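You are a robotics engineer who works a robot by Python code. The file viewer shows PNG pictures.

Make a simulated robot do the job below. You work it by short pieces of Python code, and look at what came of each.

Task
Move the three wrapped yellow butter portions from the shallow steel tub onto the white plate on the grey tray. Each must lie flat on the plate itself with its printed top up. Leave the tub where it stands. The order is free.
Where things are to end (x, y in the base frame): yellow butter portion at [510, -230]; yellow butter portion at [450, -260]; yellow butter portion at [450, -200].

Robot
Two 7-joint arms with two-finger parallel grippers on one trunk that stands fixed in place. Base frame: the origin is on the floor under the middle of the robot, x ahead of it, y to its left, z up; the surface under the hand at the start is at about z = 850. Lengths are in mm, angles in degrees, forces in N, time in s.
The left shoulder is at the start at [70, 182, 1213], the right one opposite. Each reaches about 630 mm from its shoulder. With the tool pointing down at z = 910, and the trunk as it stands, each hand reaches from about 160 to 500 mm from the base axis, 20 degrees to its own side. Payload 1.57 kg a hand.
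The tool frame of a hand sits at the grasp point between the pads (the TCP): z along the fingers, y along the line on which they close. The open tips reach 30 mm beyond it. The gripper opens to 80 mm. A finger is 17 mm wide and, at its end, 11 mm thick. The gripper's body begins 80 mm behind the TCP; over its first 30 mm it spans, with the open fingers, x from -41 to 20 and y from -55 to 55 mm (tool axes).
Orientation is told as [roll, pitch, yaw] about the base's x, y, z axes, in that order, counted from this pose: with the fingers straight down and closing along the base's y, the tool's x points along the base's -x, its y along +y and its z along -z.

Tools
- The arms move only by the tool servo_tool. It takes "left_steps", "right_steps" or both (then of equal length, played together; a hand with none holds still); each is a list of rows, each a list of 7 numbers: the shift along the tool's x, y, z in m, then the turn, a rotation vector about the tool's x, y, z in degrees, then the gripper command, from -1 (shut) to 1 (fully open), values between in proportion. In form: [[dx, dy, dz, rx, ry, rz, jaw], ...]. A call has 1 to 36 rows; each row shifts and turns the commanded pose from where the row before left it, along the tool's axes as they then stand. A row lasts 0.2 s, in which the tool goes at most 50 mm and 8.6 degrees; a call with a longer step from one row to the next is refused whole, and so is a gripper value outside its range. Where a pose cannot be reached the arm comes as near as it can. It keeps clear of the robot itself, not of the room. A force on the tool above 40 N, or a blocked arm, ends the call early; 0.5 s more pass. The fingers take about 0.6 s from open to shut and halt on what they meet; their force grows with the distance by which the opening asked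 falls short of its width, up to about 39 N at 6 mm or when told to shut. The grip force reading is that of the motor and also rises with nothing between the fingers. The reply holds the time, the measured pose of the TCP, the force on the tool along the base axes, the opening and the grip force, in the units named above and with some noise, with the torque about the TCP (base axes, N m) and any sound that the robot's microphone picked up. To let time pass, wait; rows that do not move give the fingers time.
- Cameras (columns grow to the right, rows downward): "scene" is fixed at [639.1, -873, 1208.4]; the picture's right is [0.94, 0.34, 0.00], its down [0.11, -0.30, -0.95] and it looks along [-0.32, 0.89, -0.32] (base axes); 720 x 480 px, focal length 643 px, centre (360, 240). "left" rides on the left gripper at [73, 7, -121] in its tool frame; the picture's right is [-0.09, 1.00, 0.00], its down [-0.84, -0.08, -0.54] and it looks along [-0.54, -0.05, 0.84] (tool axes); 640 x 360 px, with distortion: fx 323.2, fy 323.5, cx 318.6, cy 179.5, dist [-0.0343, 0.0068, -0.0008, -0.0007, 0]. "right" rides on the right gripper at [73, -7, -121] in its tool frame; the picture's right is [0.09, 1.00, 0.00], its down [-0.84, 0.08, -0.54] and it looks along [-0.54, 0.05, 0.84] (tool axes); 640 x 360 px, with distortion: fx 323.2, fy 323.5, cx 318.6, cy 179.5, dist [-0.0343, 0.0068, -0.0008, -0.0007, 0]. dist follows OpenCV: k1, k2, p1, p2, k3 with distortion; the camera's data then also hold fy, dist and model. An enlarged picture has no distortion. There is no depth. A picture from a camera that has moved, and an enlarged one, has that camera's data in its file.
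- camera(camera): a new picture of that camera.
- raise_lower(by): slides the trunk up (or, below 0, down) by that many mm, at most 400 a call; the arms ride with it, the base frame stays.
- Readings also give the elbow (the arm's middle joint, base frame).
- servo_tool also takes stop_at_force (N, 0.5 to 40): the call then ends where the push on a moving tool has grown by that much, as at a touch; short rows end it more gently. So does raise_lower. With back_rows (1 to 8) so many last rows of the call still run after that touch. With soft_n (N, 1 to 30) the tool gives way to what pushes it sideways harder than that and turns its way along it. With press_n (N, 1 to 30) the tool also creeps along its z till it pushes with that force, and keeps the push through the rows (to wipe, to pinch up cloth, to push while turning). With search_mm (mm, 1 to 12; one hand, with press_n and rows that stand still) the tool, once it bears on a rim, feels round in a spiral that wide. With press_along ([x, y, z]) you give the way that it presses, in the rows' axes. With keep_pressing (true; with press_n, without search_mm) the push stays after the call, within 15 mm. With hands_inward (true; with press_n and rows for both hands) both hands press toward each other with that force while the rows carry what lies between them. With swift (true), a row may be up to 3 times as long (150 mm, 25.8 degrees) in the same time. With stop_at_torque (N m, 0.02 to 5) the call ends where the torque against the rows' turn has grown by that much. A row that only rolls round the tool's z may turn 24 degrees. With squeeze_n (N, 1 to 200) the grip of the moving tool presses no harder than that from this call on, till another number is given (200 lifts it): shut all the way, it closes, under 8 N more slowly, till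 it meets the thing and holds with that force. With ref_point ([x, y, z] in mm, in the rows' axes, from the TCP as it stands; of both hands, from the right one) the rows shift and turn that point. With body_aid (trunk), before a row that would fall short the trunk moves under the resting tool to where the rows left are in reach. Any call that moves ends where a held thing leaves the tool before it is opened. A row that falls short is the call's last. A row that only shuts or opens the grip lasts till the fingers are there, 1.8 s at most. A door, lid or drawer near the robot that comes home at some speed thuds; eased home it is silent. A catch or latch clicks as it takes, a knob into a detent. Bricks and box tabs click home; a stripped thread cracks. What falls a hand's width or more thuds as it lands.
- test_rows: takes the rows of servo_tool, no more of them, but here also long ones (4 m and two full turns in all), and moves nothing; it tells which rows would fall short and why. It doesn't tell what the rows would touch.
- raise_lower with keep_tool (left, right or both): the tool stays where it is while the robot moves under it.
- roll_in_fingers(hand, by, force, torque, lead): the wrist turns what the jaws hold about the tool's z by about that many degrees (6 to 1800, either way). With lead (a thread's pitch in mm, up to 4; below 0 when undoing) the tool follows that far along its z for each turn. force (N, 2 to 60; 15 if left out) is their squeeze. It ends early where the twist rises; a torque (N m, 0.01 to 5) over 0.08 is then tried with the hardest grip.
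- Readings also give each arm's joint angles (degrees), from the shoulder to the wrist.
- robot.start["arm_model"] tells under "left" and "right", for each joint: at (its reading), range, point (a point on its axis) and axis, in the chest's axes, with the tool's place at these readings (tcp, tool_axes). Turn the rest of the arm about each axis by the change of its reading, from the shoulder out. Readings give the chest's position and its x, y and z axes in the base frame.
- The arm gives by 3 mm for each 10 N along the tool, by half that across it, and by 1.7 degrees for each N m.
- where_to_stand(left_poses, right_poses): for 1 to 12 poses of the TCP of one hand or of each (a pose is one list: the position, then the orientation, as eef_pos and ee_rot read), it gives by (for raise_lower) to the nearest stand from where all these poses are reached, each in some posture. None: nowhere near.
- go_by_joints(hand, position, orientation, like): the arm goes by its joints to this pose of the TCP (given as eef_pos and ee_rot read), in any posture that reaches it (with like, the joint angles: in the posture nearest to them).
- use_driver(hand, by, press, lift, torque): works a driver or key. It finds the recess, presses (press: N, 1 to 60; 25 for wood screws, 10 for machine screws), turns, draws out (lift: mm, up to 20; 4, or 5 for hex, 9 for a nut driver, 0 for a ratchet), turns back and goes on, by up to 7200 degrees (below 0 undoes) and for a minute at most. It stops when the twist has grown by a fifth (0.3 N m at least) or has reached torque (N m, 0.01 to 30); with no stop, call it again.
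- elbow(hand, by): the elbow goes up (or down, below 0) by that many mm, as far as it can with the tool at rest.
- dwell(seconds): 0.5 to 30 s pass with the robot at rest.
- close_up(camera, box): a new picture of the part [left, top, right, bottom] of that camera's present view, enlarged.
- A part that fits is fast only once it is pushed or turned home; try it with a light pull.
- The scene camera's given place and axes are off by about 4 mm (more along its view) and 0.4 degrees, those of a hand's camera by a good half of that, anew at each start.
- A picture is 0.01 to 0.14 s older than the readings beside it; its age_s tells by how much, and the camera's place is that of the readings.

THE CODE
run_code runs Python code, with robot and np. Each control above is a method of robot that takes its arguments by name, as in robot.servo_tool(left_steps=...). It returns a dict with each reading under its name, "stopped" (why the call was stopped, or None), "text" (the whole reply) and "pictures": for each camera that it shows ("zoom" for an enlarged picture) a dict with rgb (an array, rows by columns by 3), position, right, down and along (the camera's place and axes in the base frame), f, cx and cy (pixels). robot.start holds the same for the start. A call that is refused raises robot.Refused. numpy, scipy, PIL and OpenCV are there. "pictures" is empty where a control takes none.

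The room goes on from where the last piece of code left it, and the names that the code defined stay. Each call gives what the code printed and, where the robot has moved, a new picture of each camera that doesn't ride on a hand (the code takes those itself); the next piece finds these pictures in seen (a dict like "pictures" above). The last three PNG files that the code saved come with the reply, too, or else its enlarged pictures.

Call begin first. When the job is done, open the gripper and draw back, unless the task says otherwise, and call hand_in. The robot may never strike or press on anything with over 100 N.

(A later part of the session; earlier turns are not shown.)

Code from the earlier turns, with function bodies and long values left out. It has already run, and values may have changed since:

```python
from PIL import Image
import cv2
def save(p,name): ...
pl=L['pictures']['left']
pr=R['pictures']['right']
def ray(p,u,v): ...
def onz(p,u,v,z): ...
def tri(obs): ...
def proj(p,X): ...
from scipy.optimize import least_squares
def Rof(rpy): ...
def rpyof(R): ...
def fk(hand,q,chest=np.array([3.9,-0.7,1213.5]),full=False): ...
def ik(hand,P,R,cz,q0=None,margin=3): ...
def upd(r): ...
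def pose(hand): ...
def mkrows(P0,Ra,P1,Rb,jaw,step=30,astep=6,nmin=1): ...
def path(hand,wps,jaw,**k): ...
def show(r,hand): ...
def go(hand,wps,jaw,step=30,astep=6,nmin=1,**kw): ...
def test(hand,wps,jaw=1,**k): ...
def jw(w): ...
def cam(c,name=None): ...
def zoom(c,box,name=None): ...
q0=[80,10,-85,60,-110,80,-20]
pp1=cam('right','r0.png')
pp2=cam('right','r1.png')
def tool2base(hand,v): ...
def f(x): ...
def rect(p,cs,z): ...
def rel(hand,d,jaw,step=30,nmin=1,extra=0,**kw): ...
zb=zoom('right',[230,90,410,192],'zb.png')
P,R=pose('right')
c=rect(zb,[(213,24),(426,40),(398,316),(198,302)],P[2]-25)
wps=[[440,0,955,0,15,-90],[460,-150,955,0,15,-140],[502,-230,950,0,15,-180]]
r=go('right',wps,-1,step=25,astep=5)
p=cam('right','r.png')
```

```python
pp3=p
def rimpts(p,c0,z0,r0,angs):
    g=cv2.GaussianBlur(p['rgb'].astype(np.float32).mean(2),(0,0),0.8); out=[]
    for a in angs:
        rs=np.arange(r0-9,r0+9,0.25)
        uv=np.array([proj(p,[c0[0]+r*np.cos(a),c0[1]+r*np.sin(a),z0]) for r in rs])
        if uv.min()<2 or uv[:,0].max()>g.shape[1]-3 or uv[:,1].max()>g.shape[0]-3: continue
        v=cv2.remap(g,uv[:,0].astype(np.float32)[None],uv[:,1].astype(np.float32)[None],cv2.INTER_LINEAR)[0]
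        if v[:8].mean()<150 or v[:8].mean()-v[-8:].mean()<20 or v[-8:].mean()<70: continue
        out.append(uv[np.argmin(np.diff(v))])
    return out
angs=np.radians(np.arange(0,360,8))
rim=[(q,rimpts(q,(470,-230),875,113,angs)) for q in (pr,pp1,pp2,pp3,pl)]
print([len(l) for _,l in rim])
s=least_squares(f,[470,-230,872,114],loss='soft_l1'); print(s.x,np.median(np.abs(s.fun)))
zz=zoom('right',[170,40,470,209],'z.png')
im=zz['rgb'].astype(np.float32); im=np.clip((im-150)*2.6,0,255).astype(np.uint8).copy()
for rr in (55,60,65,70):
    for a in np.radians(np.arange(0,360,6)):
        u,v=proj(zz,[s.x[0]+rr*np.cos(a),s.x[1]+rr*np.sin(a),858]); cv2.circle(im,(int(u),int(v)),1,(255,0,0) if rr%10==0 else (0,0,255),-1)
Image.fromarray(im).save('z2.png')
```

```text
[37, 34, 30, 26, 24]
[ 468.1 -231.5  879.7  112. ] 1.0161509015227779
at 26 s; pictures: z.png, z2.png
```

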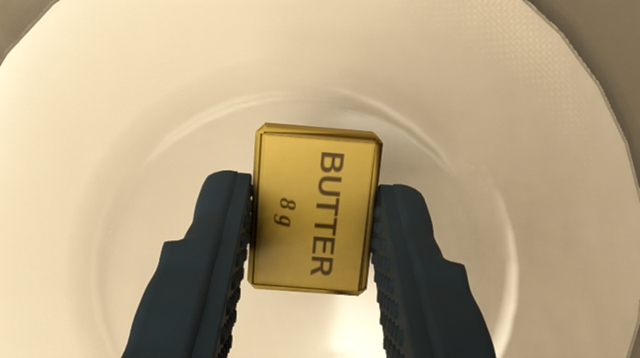

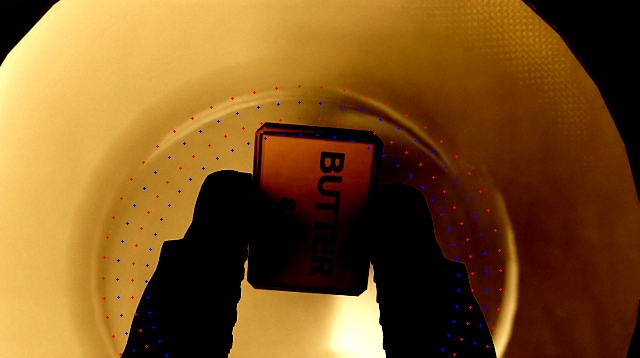

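```python
r=go('right',[[501.5,-229.5,912,0,15,-180]],-1,step=10)
r=rel('right',[0,0,-28],-1,step=1,stop_at_force=2.5)
r=upd(robot.dwell(seconds=0.5)); show(r,'right')
zb=zoom('right',[230,90,410,192],'zb.png')
zs2=zoom('scene',[380,280,500,360],'zs.png')
```

```text
right t 26.8 pos [500.0, -228.0, 910.7] rot [0.0, 14.9, 179.6] F [0.5, -0.3, -1.2] w 29.5 gf 9.1 
   q [85.3, 39.0, -86.0, 66.6, -101.0, 76.1, 28.8] elb [251.8, -301.4, 1116.7] chest [3.2, 1.4, 1131.1] stopped None
right t 30.5 pos [500.3, -229.6, 898.0] rot [-0.1, 15.0, 179.6] F [-0.2, 0.0, 0.4] w 29.5 gf 9.6 
   q [83.4, 38.9, -86.3, 66.1, -101.7, 74.1, 28.6] elb [254.1, -303.9, 1110.8] chest [2.8, 1.5, 1131.1] stopped stopped in row 16 (right hand): the force on the tool changed by as much as was asked; the commanded pose now lies on the row's line, as far along as the tool got
right t 31.0 pos [499.9, -230.0, 897.9] rot [-0.1, 15.0, 179.6] F [0.3, -0.2, 0.8] w 29.5 gf 9.8 
   q [83.4, 39.1, -86.3, 66.4, -101.7, 74.0, 28.7] elb [252.3, -303.3, 1110.1] chest [2.9, 1.6, 1131.1] stopped None
at 31 s; pictures: scene, zb.png, zs.png
```

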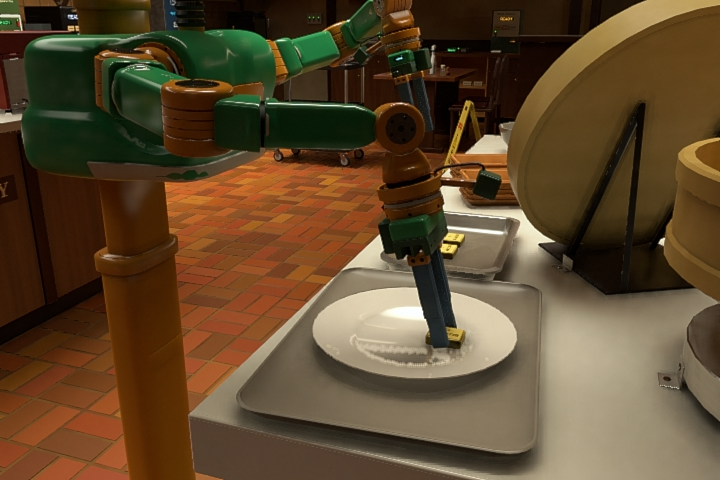

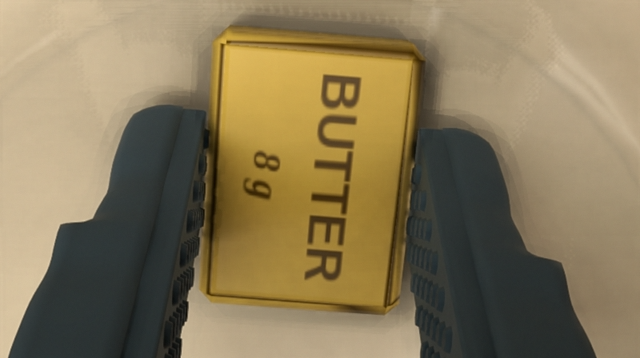

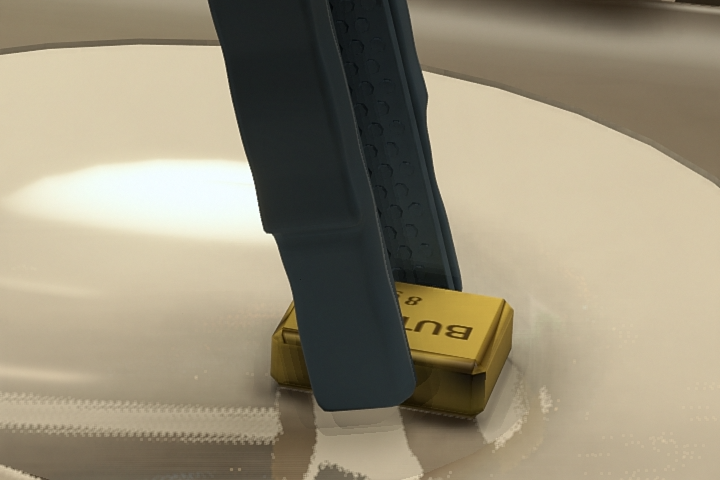

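```python
r=rel('right',[0,0,0],jw(42),extra=2)
r=rel('right',[0,0,55],jw(42),step=12)
p=cam('right','r.png')
zb=zoom('right',[230,60,410,162],'zb.png')
zs2=zoom('scene',[380,280,500,360],'zs.png')
```

```text
right t 32.0 pos [500.3, -230.1, 897.7] rot [-0.1, 14.9, 179.6] F [-0.2, 0.3, 0.9] w 42.2 gf 0.0 
   q [83.4, 39.0, -86.3, 66.1, -101.7, 74.1, 28.6] elb [251.8, -298.8, 1114.0] chest [3.0, 1.4, 1131.1] stopped None
right t 33.4 pos [499.4, -230.5, 952.9] rot [-0.1, 14.9, 179.6] F [0.4, -0.1, -0.1] w 42.2 gf 0.0 
   q [90.7, 39.2, -84.1, 66.7, -99.1, 82.6, 27.9] elb [255.8, -302.9, 1134.3] chest [2.9, 1.5, 1131.1] stopped None
at 33 s; pictures: scene, r.png, zb.png, zs.png
```

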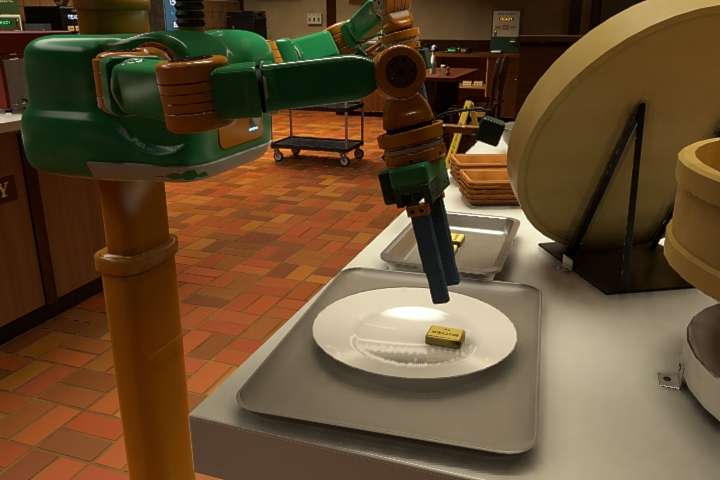

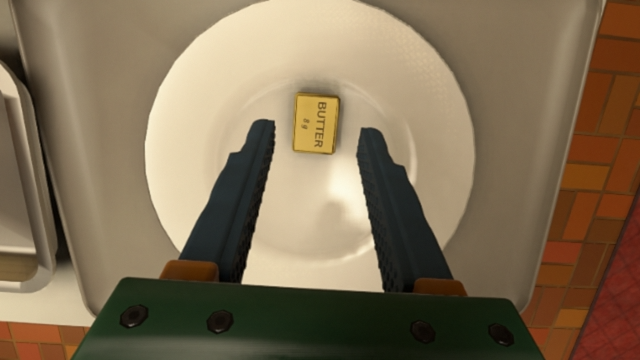

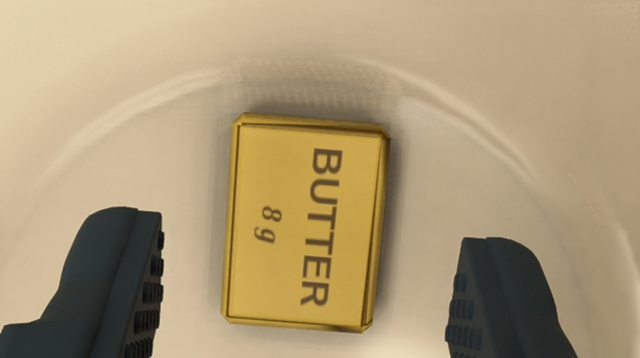

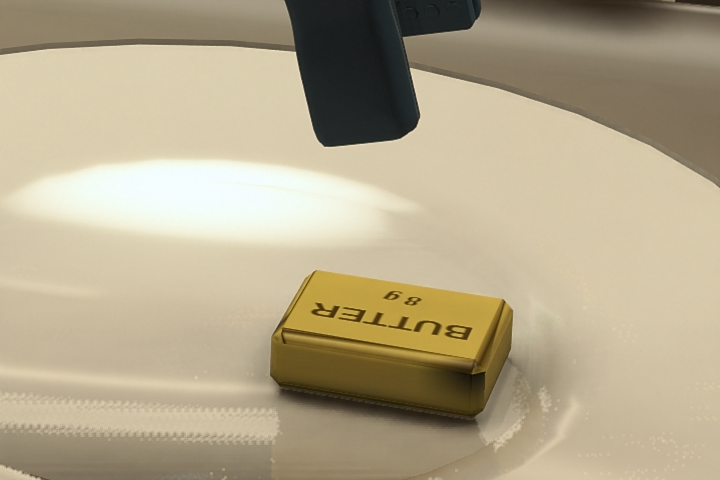

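```python
rect(zb,[(232,110),(391,123),(371,335),(218,322)],875)
def tcp_for(c,tilt,yaw,floor,clear=1.2):
    # TCP so that the lowest finger corner is `clear` above the floor and the pad patch is over c
    t=np.radians(tilt); h=30*np.cos(t)+8.5*np.sin(t)
    R=Rof([0,tilt,yaw]); d=R[:,2].copy(); d[2]=0; d/=np.linalg.norm(d)
    return np.r_[np.array(c)-d[:2]*(26*np.sin(t)),floor+h+clear]
for c,t,yaw,fl in [((440,80),30,-90,853.8),((440,140),45,-90,853.8),((440,140),42,-90,853.8),((450,-260),30,-180,865),((450,-200),45,-180,865),((450,-260),45,-180,865)]:
    P=tcp_for(c,t,yaw,fl); q,e=ik('right',P,Rof([0,t,yaw]),1131,q0)
    print(c,t,P,q,round(e,1),robot.where_to_stand(right_poses=[[*map(float,P),0,t,yaw]])['text'])
test('right',[[460,-120,965,0,20,-130],[440,60,945,0,30,-90],[440,67,886,0,30,-90]])
test('right',[[460,-120,965,0,20,-130],[440,110,945,0,45,-90],[440,122,882,0,45,-90],[440,110,945,0,45,-90],[450,-100,955,0,45,-140],[432,-200,945,0,45,-180],[432,-200,893,0,45,-180]],step=50,astep=8.5)
```

```text
centre [ 506.3 -229.8  875. ] sides [29.3, 40.2, 29.9, 39.8] angles [-89.8, -179.6, 89.5, -0.4]
(440, 80) 30 [440.   67.  885.2] [ 71.9   0.8 -70.5  48.1 -93.6  71.2 -49.6] 0.0 by: -100.0
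(440, 140) 45 [440.  121.6 882.2] [ 67.9  -5.9 -68.8  36.1 -82.   59.8 -63.3] 0.0 by: -100.0
(440, 140) 42 [440.  122.6 883. ] [ 68.5  -8.5 -65.5  34.1 -88.2  62.7 -61.1] 0.0 by: None
(450, -260) 30 [ 437.  -260.   896.4] [  66.3   67.9  -75.2  109.8 -122.    64.3   46.7] 0.0 by: 0.0
(450, -200) 45 [ 431.6 -200.   893.4] [  46.5   61.7  -65.9  125.8 -155.5   68.5   68.5] 0.0 by: 0.0
(450, -260) 45 [ 431.6 -260.   893.4] [  54.5   75.8  -75.8  121.7 -149.4   51.2   66. ] 0.0 by: 0.0
every row is in reach
every row is in reach
at 33 s; pictures: scene
```

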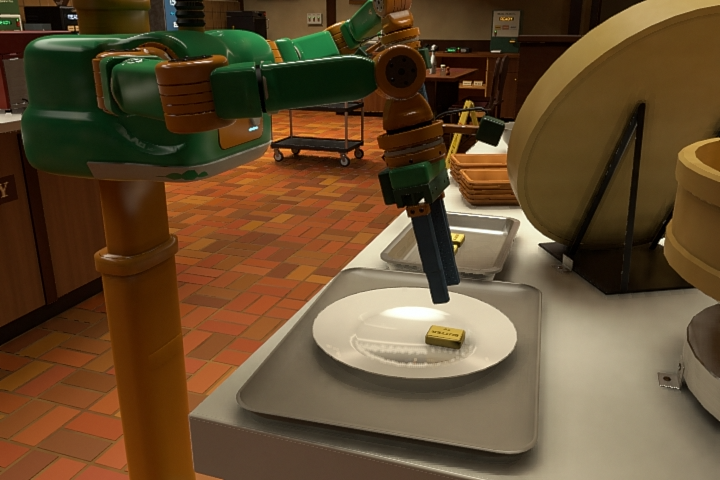

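```python
r=go('right',[[460,-120,965,0,20,-130],[440,55,950,0,30,-90]],jw(46),step=25,astep=5)
r=go('right',[[439.5,66,905,0,30,-90]],jw(46),step=12)
p=cam('right','r.png')
zb=zoom('right',[230,90,410,192],'zb.png')
zs2=zoom('scene',[380,200,500,280],'zs.png')
```

```text
right t 38.5 pos [438.5, 56.3, 948.2] rot [0.1, 29.8, -90.0] F [1.2, 0.4, -0.6] w 46.4 gf 0.1 
   q [83.0, 7.5, -75.9, 58.9, -83.5, 74.6, -41.8] elb [289.5, -190.0, 1110.5] chest [2.6, 1.5, 1132.1] stopped None
right t 39.8 pos [440.5, 63.4, 907.0] rot [-0.3, 30.2, -90.0] F [-0.2, -0.3, -0.5] w 46.4 gf 0.0 
   q [77.8, 4.2, -77.6, 52.9, -85.1, 69.9, -46.5] elb [287.0, -174.7, 1090.7] chest [2.7, 1.7, 1132.1] stopped None
at 40 s; pictures: scene, r.png, zb.png, zs.png
```

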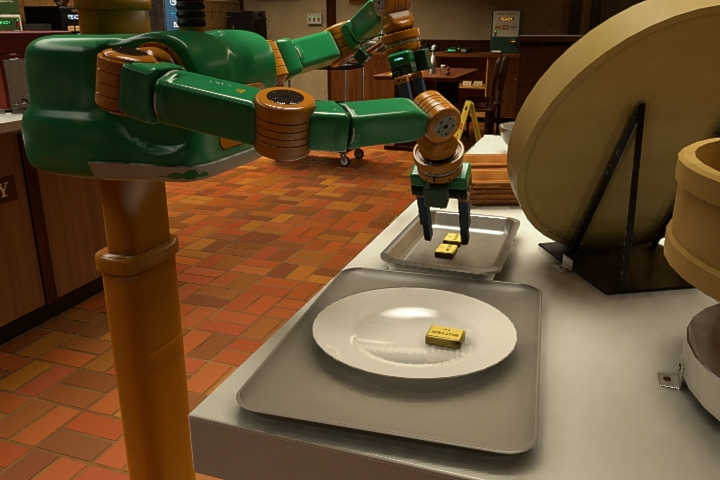

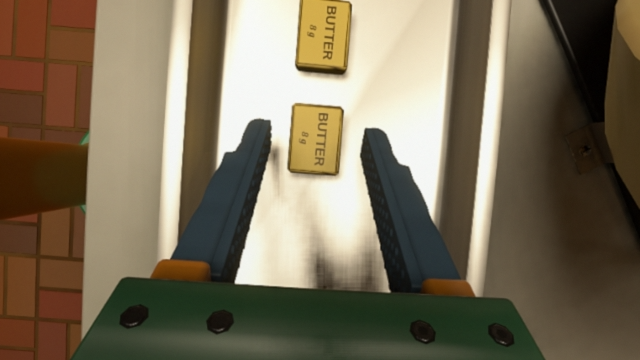

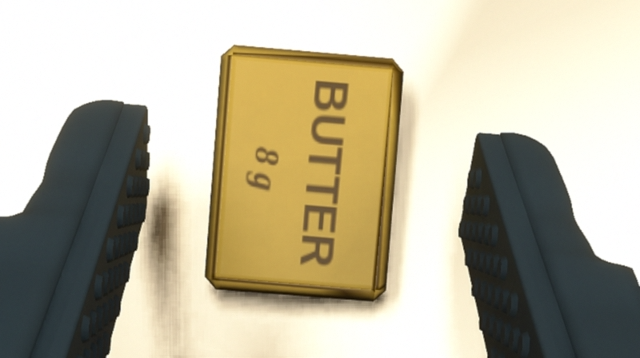

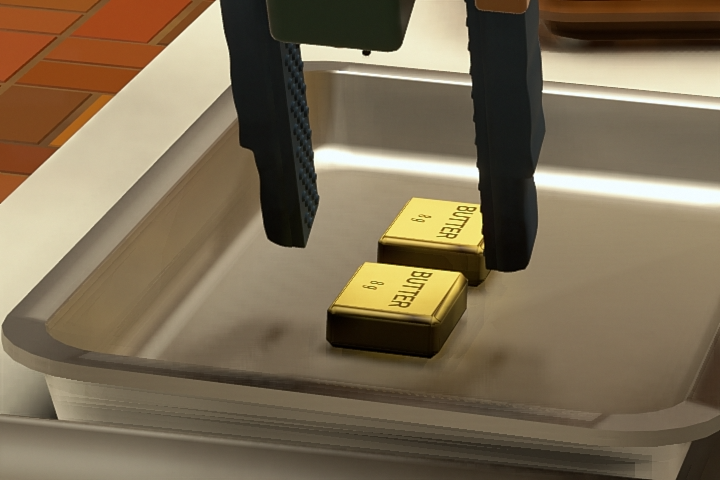

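```python
c2=rect(zb,[(222,43),(405,58),(385,302),(204,288)],863)
rect(p,[(295,68),(347,72),(352,1),(300,-3)],863)
r=go('right',[[440,c2[1]-13,890,0,30,-90]],jw(46),step=4,stop_at_force=4)
r=rel('right',[0,0,-11],jw(46),step=1,stop_at_force=3)
r=upd(robot.dwell(seconds=0.5)); show(r,'right')
zb=zoom('right',[230,90,410,192],'zb.png')
zs2=zoom('scene',[380,200,500,280],'zs.png')
```

```text
centre [438.8  81.3 863. ] sides [29.8, 39.9, 29.7, 39.7] angles [0.5, -89.8, -179.8, 90.3]
centre [438.5 140.5 863. ] sides [29.6, 40.1, 29.5, 39.8] angles [1.1, 90.7, -178.3, -89.4]
right t 41.4 pos [439.9, 71.5, 887.7] rot [0.5, 29.7, -89.6] F [0.2, -0.7, 0.5] w 46.4 gf 0.1 
   q [75.8, 2.3, -78.9, 50.9, -86.6, 67.4, -47.4] elb [278.8, -165.1, 1080.5] chest [2.6, 1.7, 1132.1] stopped None
right t 43.2 pos [440.2, 69.0, 884.9] rot [0.4, 29.8, -89.7] F [-0.4, 0.0, 1.5] w 46.4 gf 0.0 
   q [75.3, 2.0, -78.9, 49.9, -86.5, 67.1, -48.2] elb [284.8, -168.7, 1080.7] chest [2.4, 1.4, 1132.1] stopped stopped in row 7 (right hand): the force on the tool changed by as much as was asked; the commanded pose now lies on the row's line, as far along as the tool got
right t 43.8 pos [440.2, 69.0, 884.9] rot [0.4, 29.8, -89.7] F [0.2, -0.8, 1.3] w 46.4 gf 0.1 
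   q [75.3, 2.0, -78.9, 49.9, -86.5, 67.1, -48.2] elb [284.8, -168.7, 1080.7] chest [2.4, 1.4, 1132.1] stopped None
at 44 s; pictures: scene, zb.png, zs.png
```

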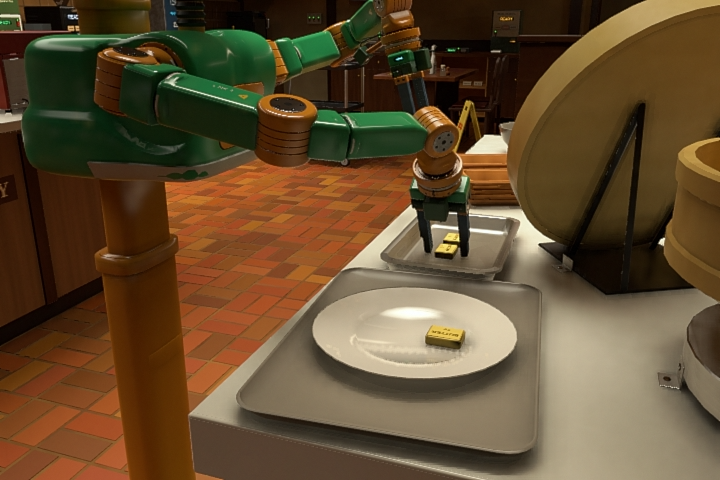

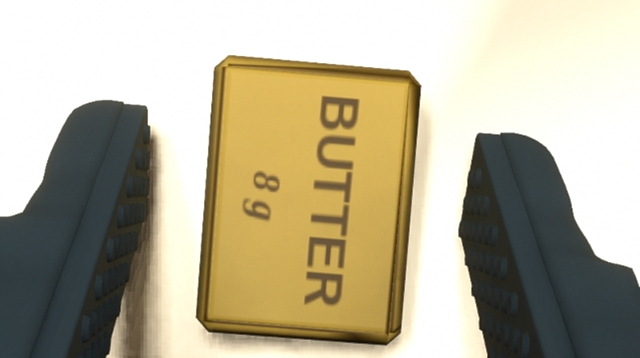

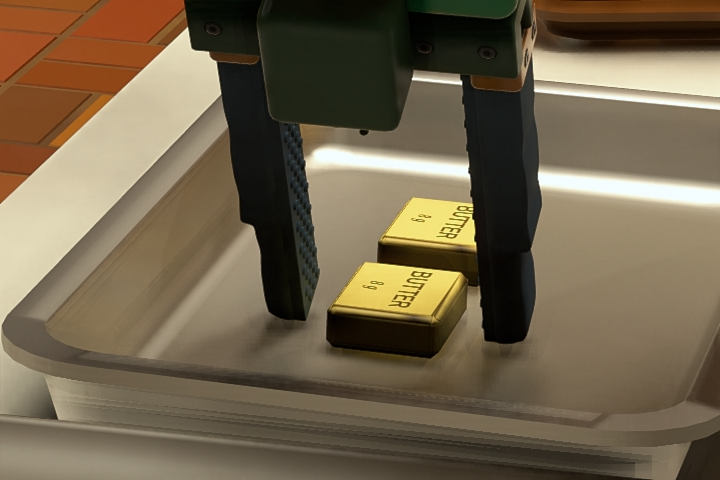

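```python
r=rel('right',[-0.3,0,0.8],jw(46))
r=rel('right',[0,0,0],-1,extra=3,squeeze_n=7)
Pg=pose('right')[0]
zb=zoom('right',[230,90,410,192],'zb0.png')
r=rel('right',[0,-5,50],-1,step=10)
zb=zoom('right',[230,90,410,192],'zb.png')
zs2=zoom('scene',[380,180,500,260],'zs.png')
```

```text
right t 44.3 pos [438.6, 70.8, 884.0] rot [0.4, 29.7, -89.7] F [0.5, 0.5, 0.7] w 46.4 gf 0.0 
   q [75.4, 2.3, -79.0, 50.6, -86.6, 67.0, -47.7] elb [284.3, -171.6, 1079.1] chest [2.7, 1.6, 1132.1] stopped None
right t 46.6 pos [438.6, 70.7, 884.2] rot [0.1, 30.0, -90.1] F [-0.4, -0.3, -0.2] w 29.6 gf 7.5 
   q [75.3, 2.4, -78.9, 50.6, -86.5, 67.0, -47.5] elb [284.3, -171.6, 1079.1] chest [2.7, 1.6, 1132.1] stopped None
right t 48.2 pos [439.1, 63.8, 935.2] rot [0.2, 30.0, -90.1] F [0.2, -0.3, 0.3] w 29.6 gf 7.7 
   q [81.5, 5.4, -76.8, 56.6, -84.4, 72.6, -42.4] elb [287.6, -184.5, 1102.9] chest [2.5, 1.5, 1132.1] stopped None
at 48 s; pictures: scene, zb0.png, zb.png, zs.png
```

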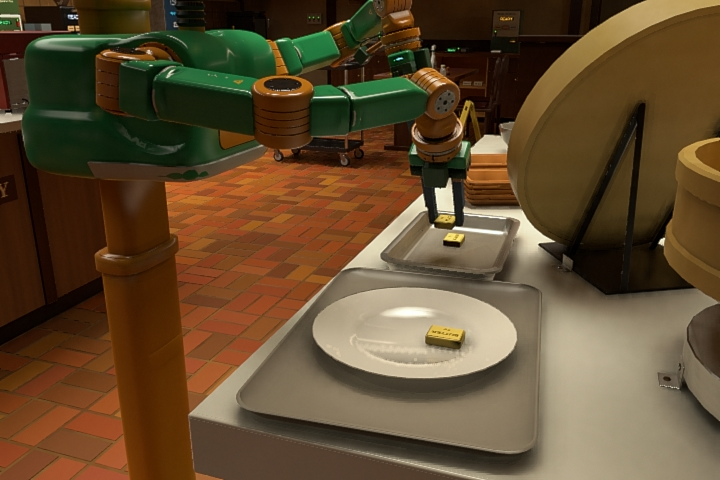

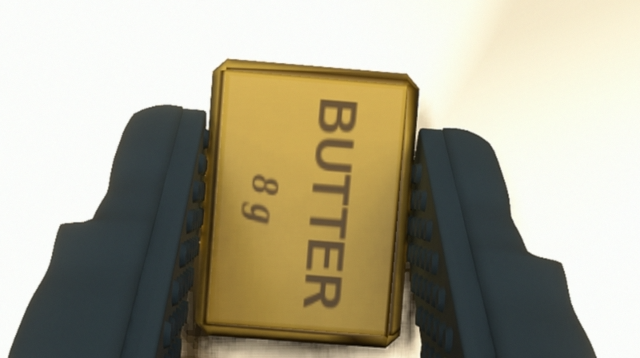

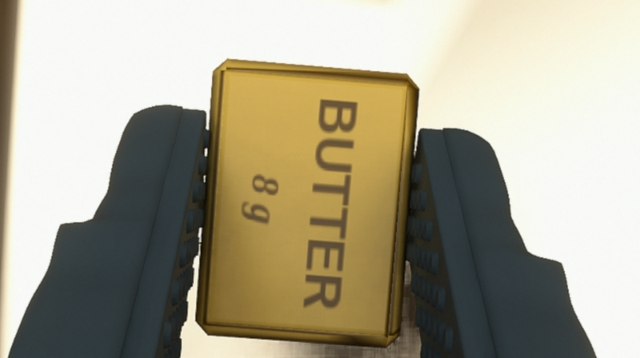

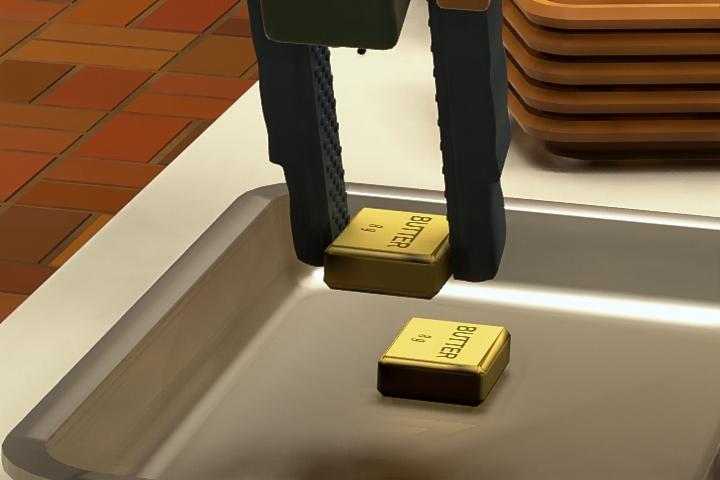

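```python
P,R=pose('right')
c=rect(zb,[(213,57),(420,74),(398,349),(194,334)],P[2]-21.5); off=c-P; print('offset',off)
wps=[[440,30,955,0,30,-90],[440,-140,955,0,30,-140],[450.5-off[1],-260,945,0,30,-180]]
test('right',wps,-1)
r=go('right',wps,-1,step=25,astep=5)
r=go('right',[[450.5-off[1],-259.5,906,0,30,-180]],-1,step=10)
r=rel('right',[0,0,-16],-1,step=1,stop_at_force=2.5)
r=upd(robot.dwell(seconds=0.5)); show(r,'right')
p=cam('right','r.png')
zb=zoom('right',[230,90,410,192],'zb.png')
zs2=zoom('scene',[350,290,470,370],'zs.png')
```

```text
centre [437.9  73.6 913.7] sides [29.9, 39.9, 29.8, 39.8] angles [0.2, -90.0, 180.0, 90.2]
offset [ -1.2   9.8 -21.5]
every row is in reach
right t 53.6 pos [441.0, -258.8, 944.8] rot [0.2, 30.0, -179.7] F [-0.1, 0.7, -0.3] w 29.6 gf 7.9 
   q [76.2, 68.2, -74.4, 110.9, -114.4, 72.1, 44.1] elb [170.4, -377.4, 1113.7] chest [3.0, -0.9, 1131.6] stopped None
right t 54.8 pos [439.6, -261.2, 904.8] rot [0.3, 29.9, -179.6] F [0.3, 0.2, -0.4] w 29.6 gf 7.9 
   q [69.9, 68.1, -77.0, 110.0, -120.3, 65.3, 46.3] elb [167.8, -376.0, 1101.9] chest [3.1, -1.1, 1131.6] stopped None
right t 58.1 pos [440.3, -260.5, 895.3] rot [0.2, 30.0, -179.6] F [-1.4, 0.2, 0.7] w 29.6 gf 8.0 
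   q [68.2, 67.5, -77.6, 109.1, -121.9, 63.5, 46.8] elb [167.0, -376.3, 1093.4] chest [2.8, -0.8, 1131.6] stopped stopped in row 14 (right hand): the force on the tool changed by as much as was asked; the commanded pose now lies on the row's line, as far along as the tool got
right t 58.6 pos [440.3, -260.6, 895.3] rot [0.2, 30.0, -179.6] F [0.3, -0.7, 1.3] w 29.6 gf 8.1 
   q [68.2, 67.6, -77.6, 109.1, -121.9, 63.5, 46.8] elb [167.0, -376.3, 1093.4] chest [2.8, -0.8, 1131.6] stopped None
at 59 s; pictures: scene, r.png, zb.png, zs.png
```

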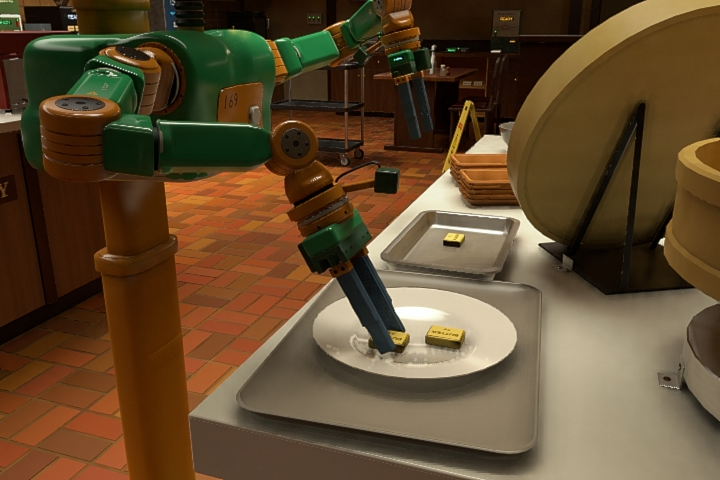

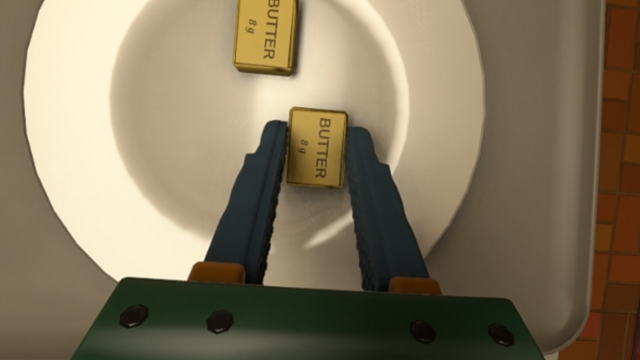

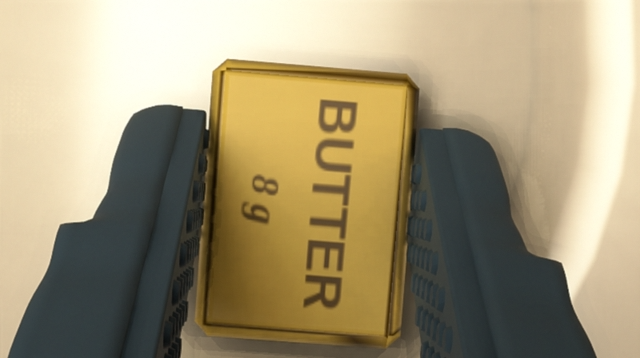

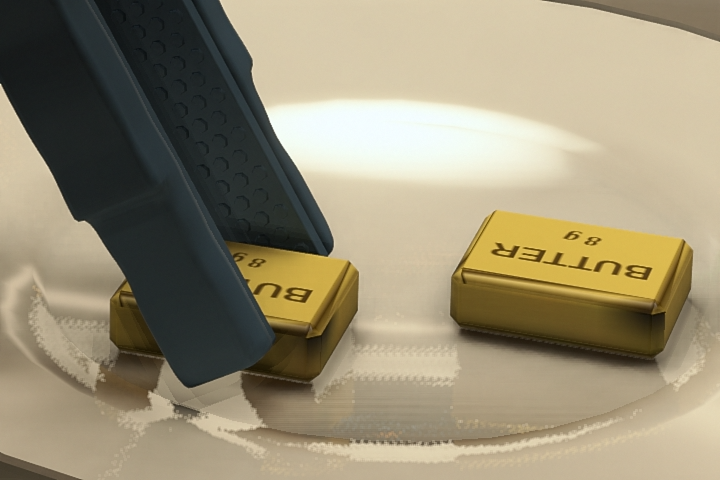

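```python
r=rel('right',[0,0,0],jw(39),extra=2)
r=rel('right',[0,0,55],jw(39),step=12)
p=cam('right','r.png')
wps=[[440,-130,960,0,37,-135],[440,40,955,0,45,-90],[440,110,945,0,45,-90]]
test('right',wps,jw(46))
r=go('right',wps,jw(46),step=25,astep=5)
r=go('right',[[439.7,123,905,0,45,-90]],jw(46),step=12)
zb=zoom('right',[230,90,410,192],'zb.png')
zs2=zoom('scene',[380,190,500,270],'zs.png')
```

```text
right t 59.5 pos [440.4, -259.1, 894.4] rot [0.2, 30.0, 179.8] F [0.4, 0.1, 0.1] w 39.5 gf 0.0 
   q [68.2, 67.3, -77.6, 109.4, -122.3, 63.9, 47.8] elb [169.8, -373.3, 1097.4] chest [3.0, -0.9, 1131.6] stopped None
right t 60.9 pos [441.8, -260.5, 951.1] rot [0.2, 30.0, 179.8] F [-0.4, -0.9, 0.0] w 39.5 gf 0.0 
   q [75.8, 68.2, -72.4, 111.0, -113.9, 73.8, 43.9] elb [171.5, -376.6, 1112.6] chest [2.9, -0.9, 1131.6] stopped None
every row is in reach
right t 66.1 pos [437.6, 108.9, 945.1] rot [-0.1, 45.4, -89.8] F [0.0, 0.0, 0.5] w 46.9 gf 0.1 
   q [75.7, 3.7, -71.7, 54.4, -78.7, 63.0, -49.7] elb [285.9, -175.2, 1083.7] chest [2.8, 0.6, 1131.7] stopped None
right t 67.4 pos [440.5, 126.8, 904.4] rot [-0.1, 44.8, -90.1] F [-0.7, -0.2, -0.7] w 46.9 gf 0.0 
   q [71.9, -3.5, -72.5, 42.4, -79.2, 59.8, -57.3] elb [278.8, -145.9, 1071.1] chest [3.4, 1.7, 1130.5] stopped None
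at 67 s; pictures: scene, r.png, zb.png, zs.png
```

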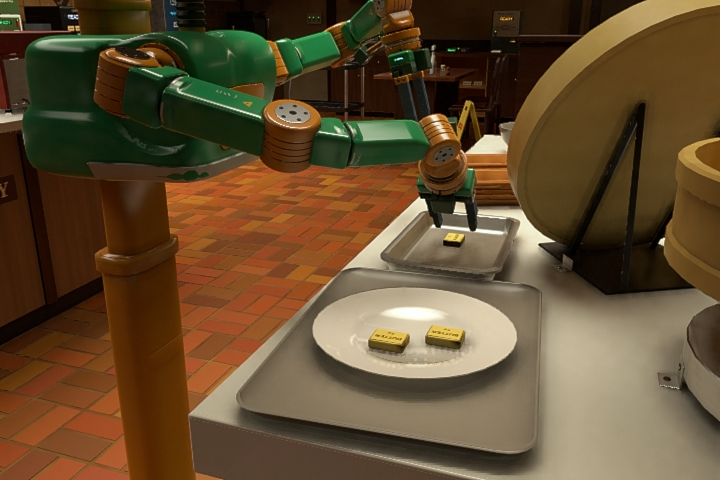

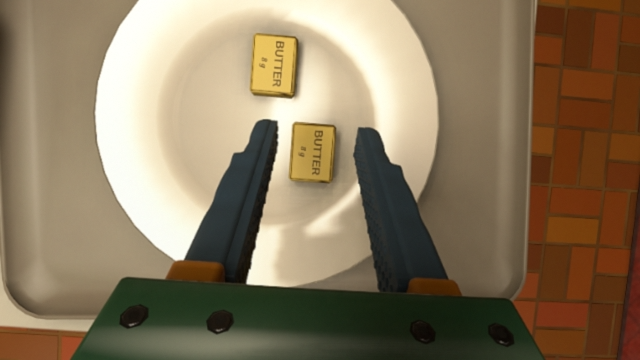

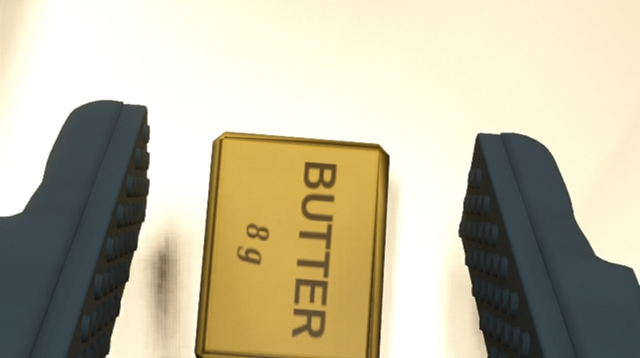

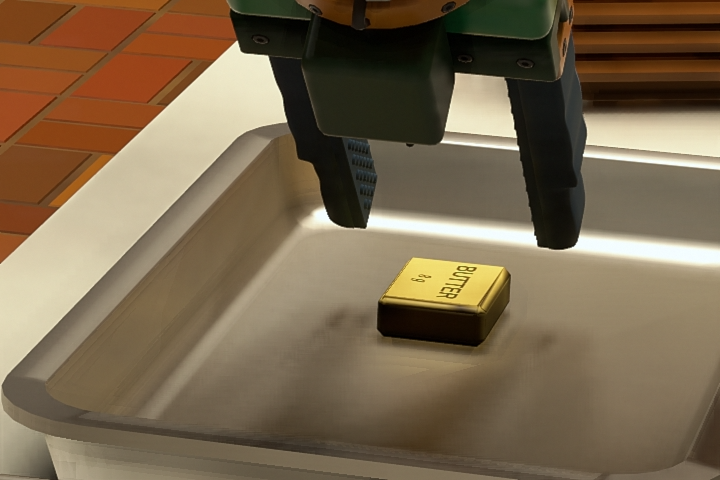

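```python
print(onz(zb,212,130,863),onz(zb,390,144,863))
r=rel('right',[-1,-0.5,-16],jw(46),step=4,stop_at_force=4)
r=rel('right',[0,0,-13],jw(46),step=1,stop_at_force=3)
r=upd(robot.dwell(seconds=0.5)); show(r,'right')
zb=zoom('right',[230,110,410,212],'zb.png')
zs2=zoom('scene',[380,190,500,270],'zs.png')
```

```text
[423.4 160.1 863. ] [453.4 160.4 863. ]
right t 69.5 pos [440.2, 122.7, 889.0] rot [0.0, 44.8, -90.0] F [-0.3, -0.1, -0.3] w 46.9 gf 0.0 
   q [69.8, -3.9, -72.8, 40.6, -79.3, 58.5, -59.8] elb [274.4, -147.9, 1064.1] chest [3.3, 1.4, 1130.4] stopped None
right t 72.2 pos [439.6, 123.2, 881.2] rot [0.0, 45.0, -90.1] F [0.3, 1.1, 1.9] w 46.3 gf 0.1 
   q [68.8, -4.4, -72.7, 39.1, -79.2, 58.0, -61.5] elb [273.5, -144.0, 1059.2] chest [3.1, 1.5, 1130.5] stopped stopped in row 11 (right hand): the force on the tool changed by as much as was asked; the commanded pose now lies on the row's line, as far along as the tool got
right t 72.7 pos [439.6, 123.2, 881.2] rot [0.0, 45.0, -90.1] F [-0.6, 0.5, 2.0] w 46.3 gf 0.2 
   q [68.8, -4.4, -72.7, 39.1, -79.2, 58.0, -61.6] elb [273.5, -144.0, 1059.2] chest [3.0, 1.6, 1130.5] stopped None
at 73 s; pictures: scene, zb.png, zs.png
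```

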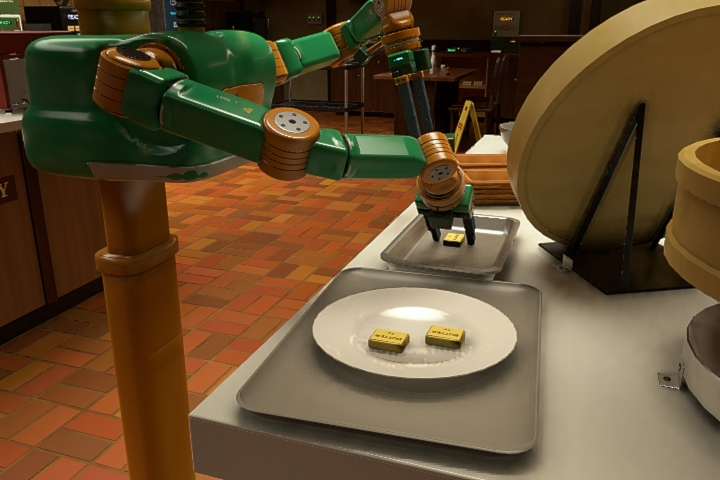

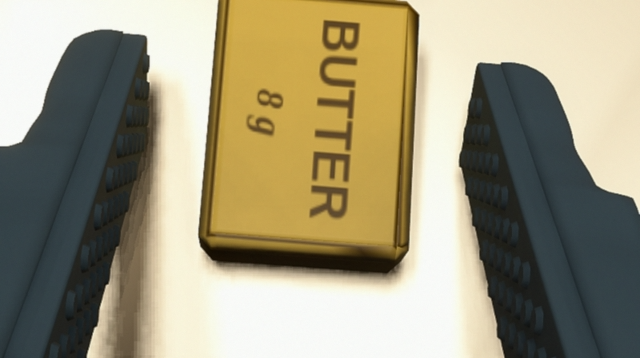

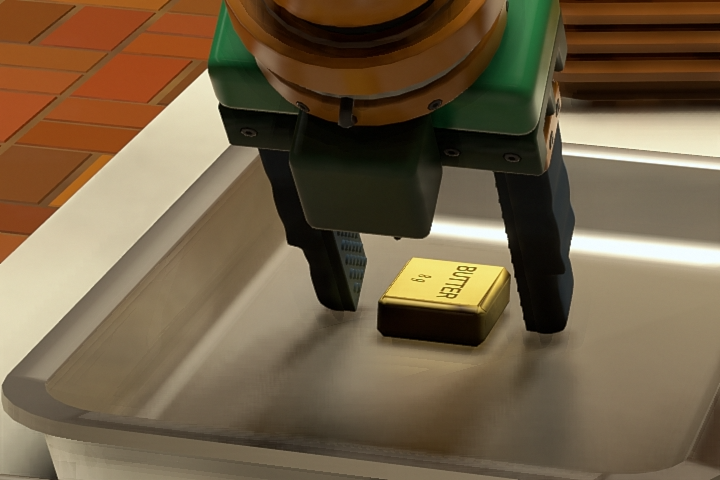

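```python
r=rel('right',[0,0.5,1.0],jw(46))
r=rel('right',[0,0,0],-1,extra=3,squeeze_n=7)
Pg=pose('right')[0]
zb=zoom('right',[230,95,410,197],'zb0.png')
r=rel('right',[0,-10,55],-1,step=10)
zb=zoom('right',[230,95,410,197],'zb.png')
zs2=zoom('scene',[380,170,500,250],'zs.png')
```

```text
right t 73.1 pos [439.6, 123.6, 881.4] rot [-0.2, 44.8, -90.2] F [-0.1, 0.1, 1.1] w 46.3 gf 0.1 
   q [68.9, -4.5, -72.7, 39.1, -79.2, 58.0, -61.4] elb [273.5, -144.0, 1059.2] chest [3.3, 1.6, 1130.4] stopped None
right t 75.9 pos [440.6, 124.4, 882.3] rot [-0.1, 44.6, -90.0] F [0.4, -0.2, 0.3] w 29.5 gf 7.4 
   q [69.3, -5.1, -72.8, 38.3, -79.2, 58.4, -61.4] elb [273.8, -141.6, 1061.1] chest [3.3, 1.6, 1130.4] stopped None
right t 77.6 pos [438.3, 112.2, 935.3] rot [-0.1, 44.6, -90.1] F [-0.5, 0.2, -0.7] w 29.5 gf 7.6 
   q [75.3, 2.5, -72.5, 52.8, -79.4, 62.2, -49.8] elb [284.8, -170.8, 1081.5] chest [3.3, 1.4, 1130.4] stopped None
at 78 s; pictures: scene, zb0.png, zb.png, zs.png
```

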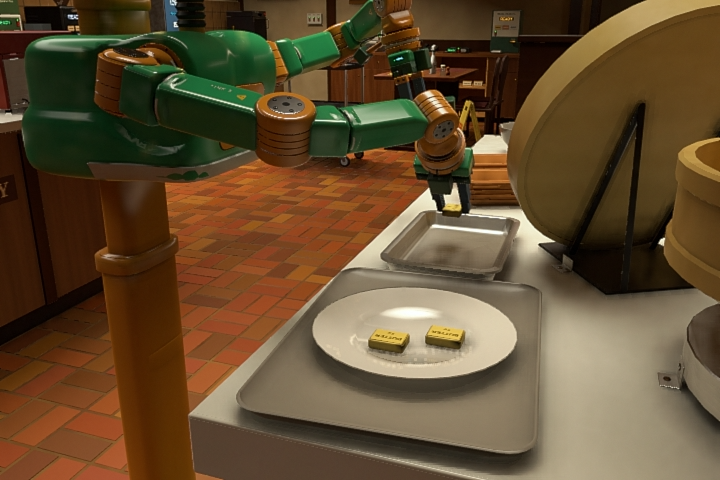

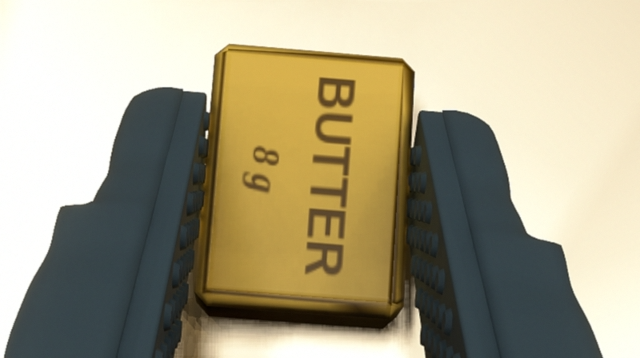

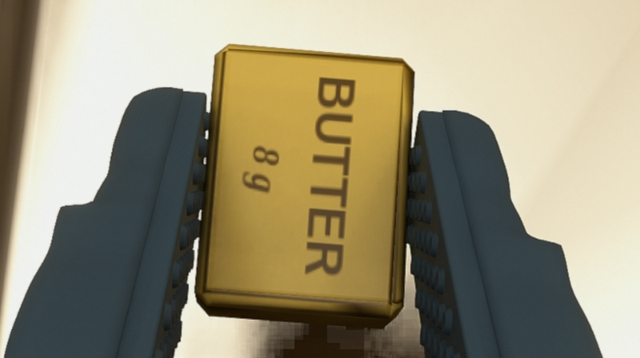

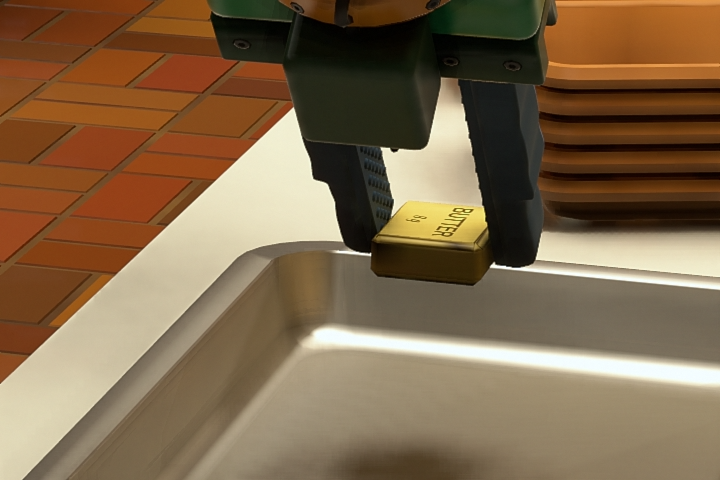

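```python
P,R=pose('right')
c=rect(zb,[(216,42),(415,59),(404,312),(195,297)],P[2]-19); off=c-P; print('offset',off)
wps=[[440,40,955,0,44.7,-90],[435,-120,955,0,44.7,-140],[450.5-off[1],-200,945,0,44.7,-180]]
test('right',wps,-1)
r=go('right',wps,-1,step=25,astep=5)
r=go('right',[[450.5-off[1],-200,905,0,44.7,-180]],-1,step=10)
p=cam('right','r.png')
zs2=zoom('scene',[330,270,480,370],'zs.png')
```

```text
centre [436.  130.6 916.3] sides [30.0, 39.0, 30.0, 39.0] angles [0.1, -89.7, -179.8, 90.3]
offset [ -2.3  18.4 -19. ]
every row is in reach
right t 83.2 pos [435.1, -197.6, 944.1] rot [-0.2, 44.8, -180.0] F [-0.2, -0.9, 0.0] w 29.5 gf 7.4 
   q [62.7, 64.3, -70.1, 130.4, -143.0, 74.2, 68.1] elb [176.6, -370.5, 1086.7] chest [3.2, -0.1, 1131.7] stopped None
right t 84.4 pos [431.4, -201.8, 904.8] rot [-0.2, 44.8, 179.6] F [-1.1, -0.4, 0.1] w 29.5 gf 7.1 
   q [55.4, 64.2, -73.1, 128.0, -152.5, 68.8, 71.5] elb [165.6, -366.8, 1072.0] chest [3.3, -0.1, 1131.7] stopped None
at 84 s; pictures: scene, r.png, zs.png
```

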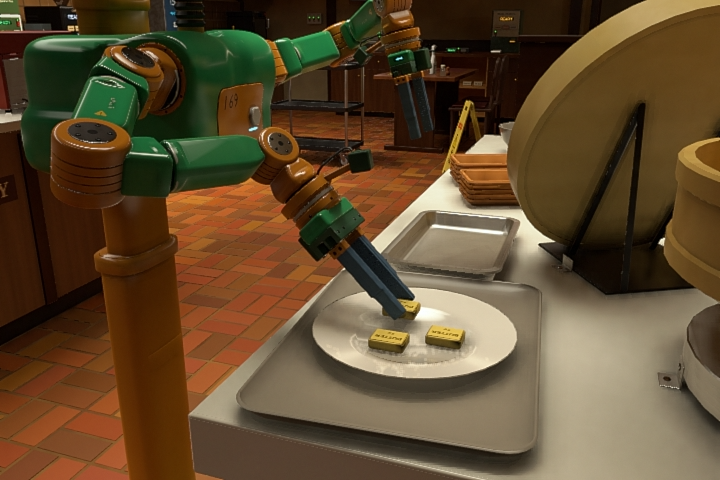

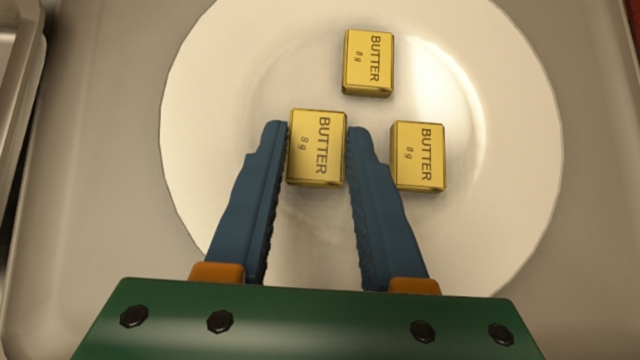

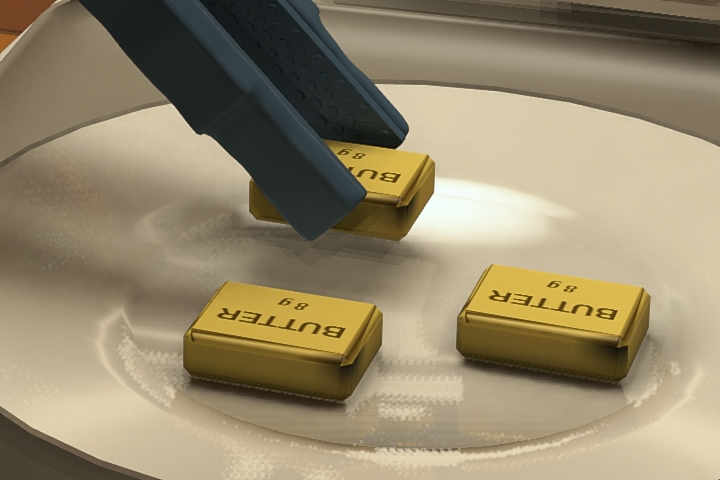

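```python
r=rel('right',[1.5,1,-18],-1,step=1,stop_at_force=2.5)
r=upd(robot.dwell(seconds=0.5)); show(r,'right')
zs2=zoom('scene',[330,270,480,370],'zs.png')
```

```text
right t 88.1 pos [431.8, -198.1, 892.9] rot [-0.3, 44.8, 179.5] F [0.8, 0.7, 1.4] w 29.5 gf 7.2 
   q [53.4, 62.6, -73.9, 126.2, -155.4, 67.8, 72.6] elb [172.2, -366.3, 1065.9] chest [3.1, -0.0, 1131.7] stopped stopped in row 16 (right hand): the force on the tool changed by as much as was asked; the commanded pose now lies on the row's line, as far along as the tool got
right t 88.6 pos [431.8, -198.1, 892.9] rot [-0.3, 44.8, 179.6] F [-1.2, -0.3, 0.3] w 29.5 gf 7.4 
   q [53.4, 62.6, -73.9, 126.2, -155.4, 67.8, 72.5] elb [172.2, -366.3, 1065.9] chest [3.0, -0.0, 1131.7] stopped None
at 89 s; pictures: scene, zs.png
```

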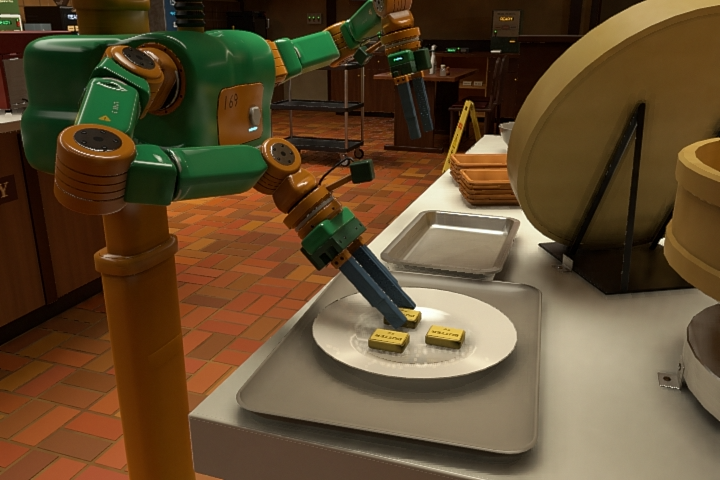

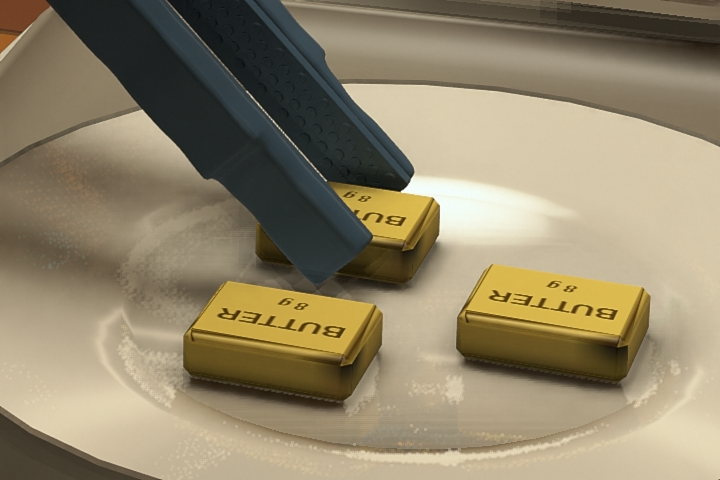

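```python
r=rel('right',[0,0,0],jw(39),extra=2)
r=rel('right',[0,0,55],jw(39),step=12)
r=go('right',[[455,-230,985,0,30,-180]],1,step=20,astep=4)
pf=cam('right','r.png')
zf=zoom('right',[220,70,420,200],'zb.png')
zs2=zoom('scene',[340,285,490,385],'zs.png')
```

```text
right t 89.6 pos [431.8, -198.2, 892.7] rot [-0.2, 44.8, 179.6] F [0.1, 0.2, 0.1] w 39.6 gf 0.0 
   q [53.4, 62.6, -73.9, 126.2, -155.3, 67.8, 72.5] elb [172.2, -366.3, 1065.9] chest [3.1, -0.1, 1131.7] stopped None
right t 91.0 pos [430.5, -200.0, 948.4] rot [-0.2, 44.7, 179.6] F [-0.9, -0.7, -1.0] w 39.6 gf 0.1 
   q [61.6, 64.7, -67.8, 131.4, -142.2, 75.7, 67.8] elb [175.2, -371.6, 1084.0] chest [3.1, -0.0, 1131.7] stopped None
right t 92.1 pos [457.0, -227.6, 983.0] rot [-0.3, 29.9, 180.0] F [-0.7, 0.4, 0.3] w 79.3 gf 0.1 
   q [75.9, 57.7, -62.5, 107.4, -114.2, 85.9, 45.0] elb [204.1, -354.7, 1109.5] chest [3.0, 1.3, 1130.1] stopped None
at 92 s; pictures: scene, r.png, zb.png, zs.png
```

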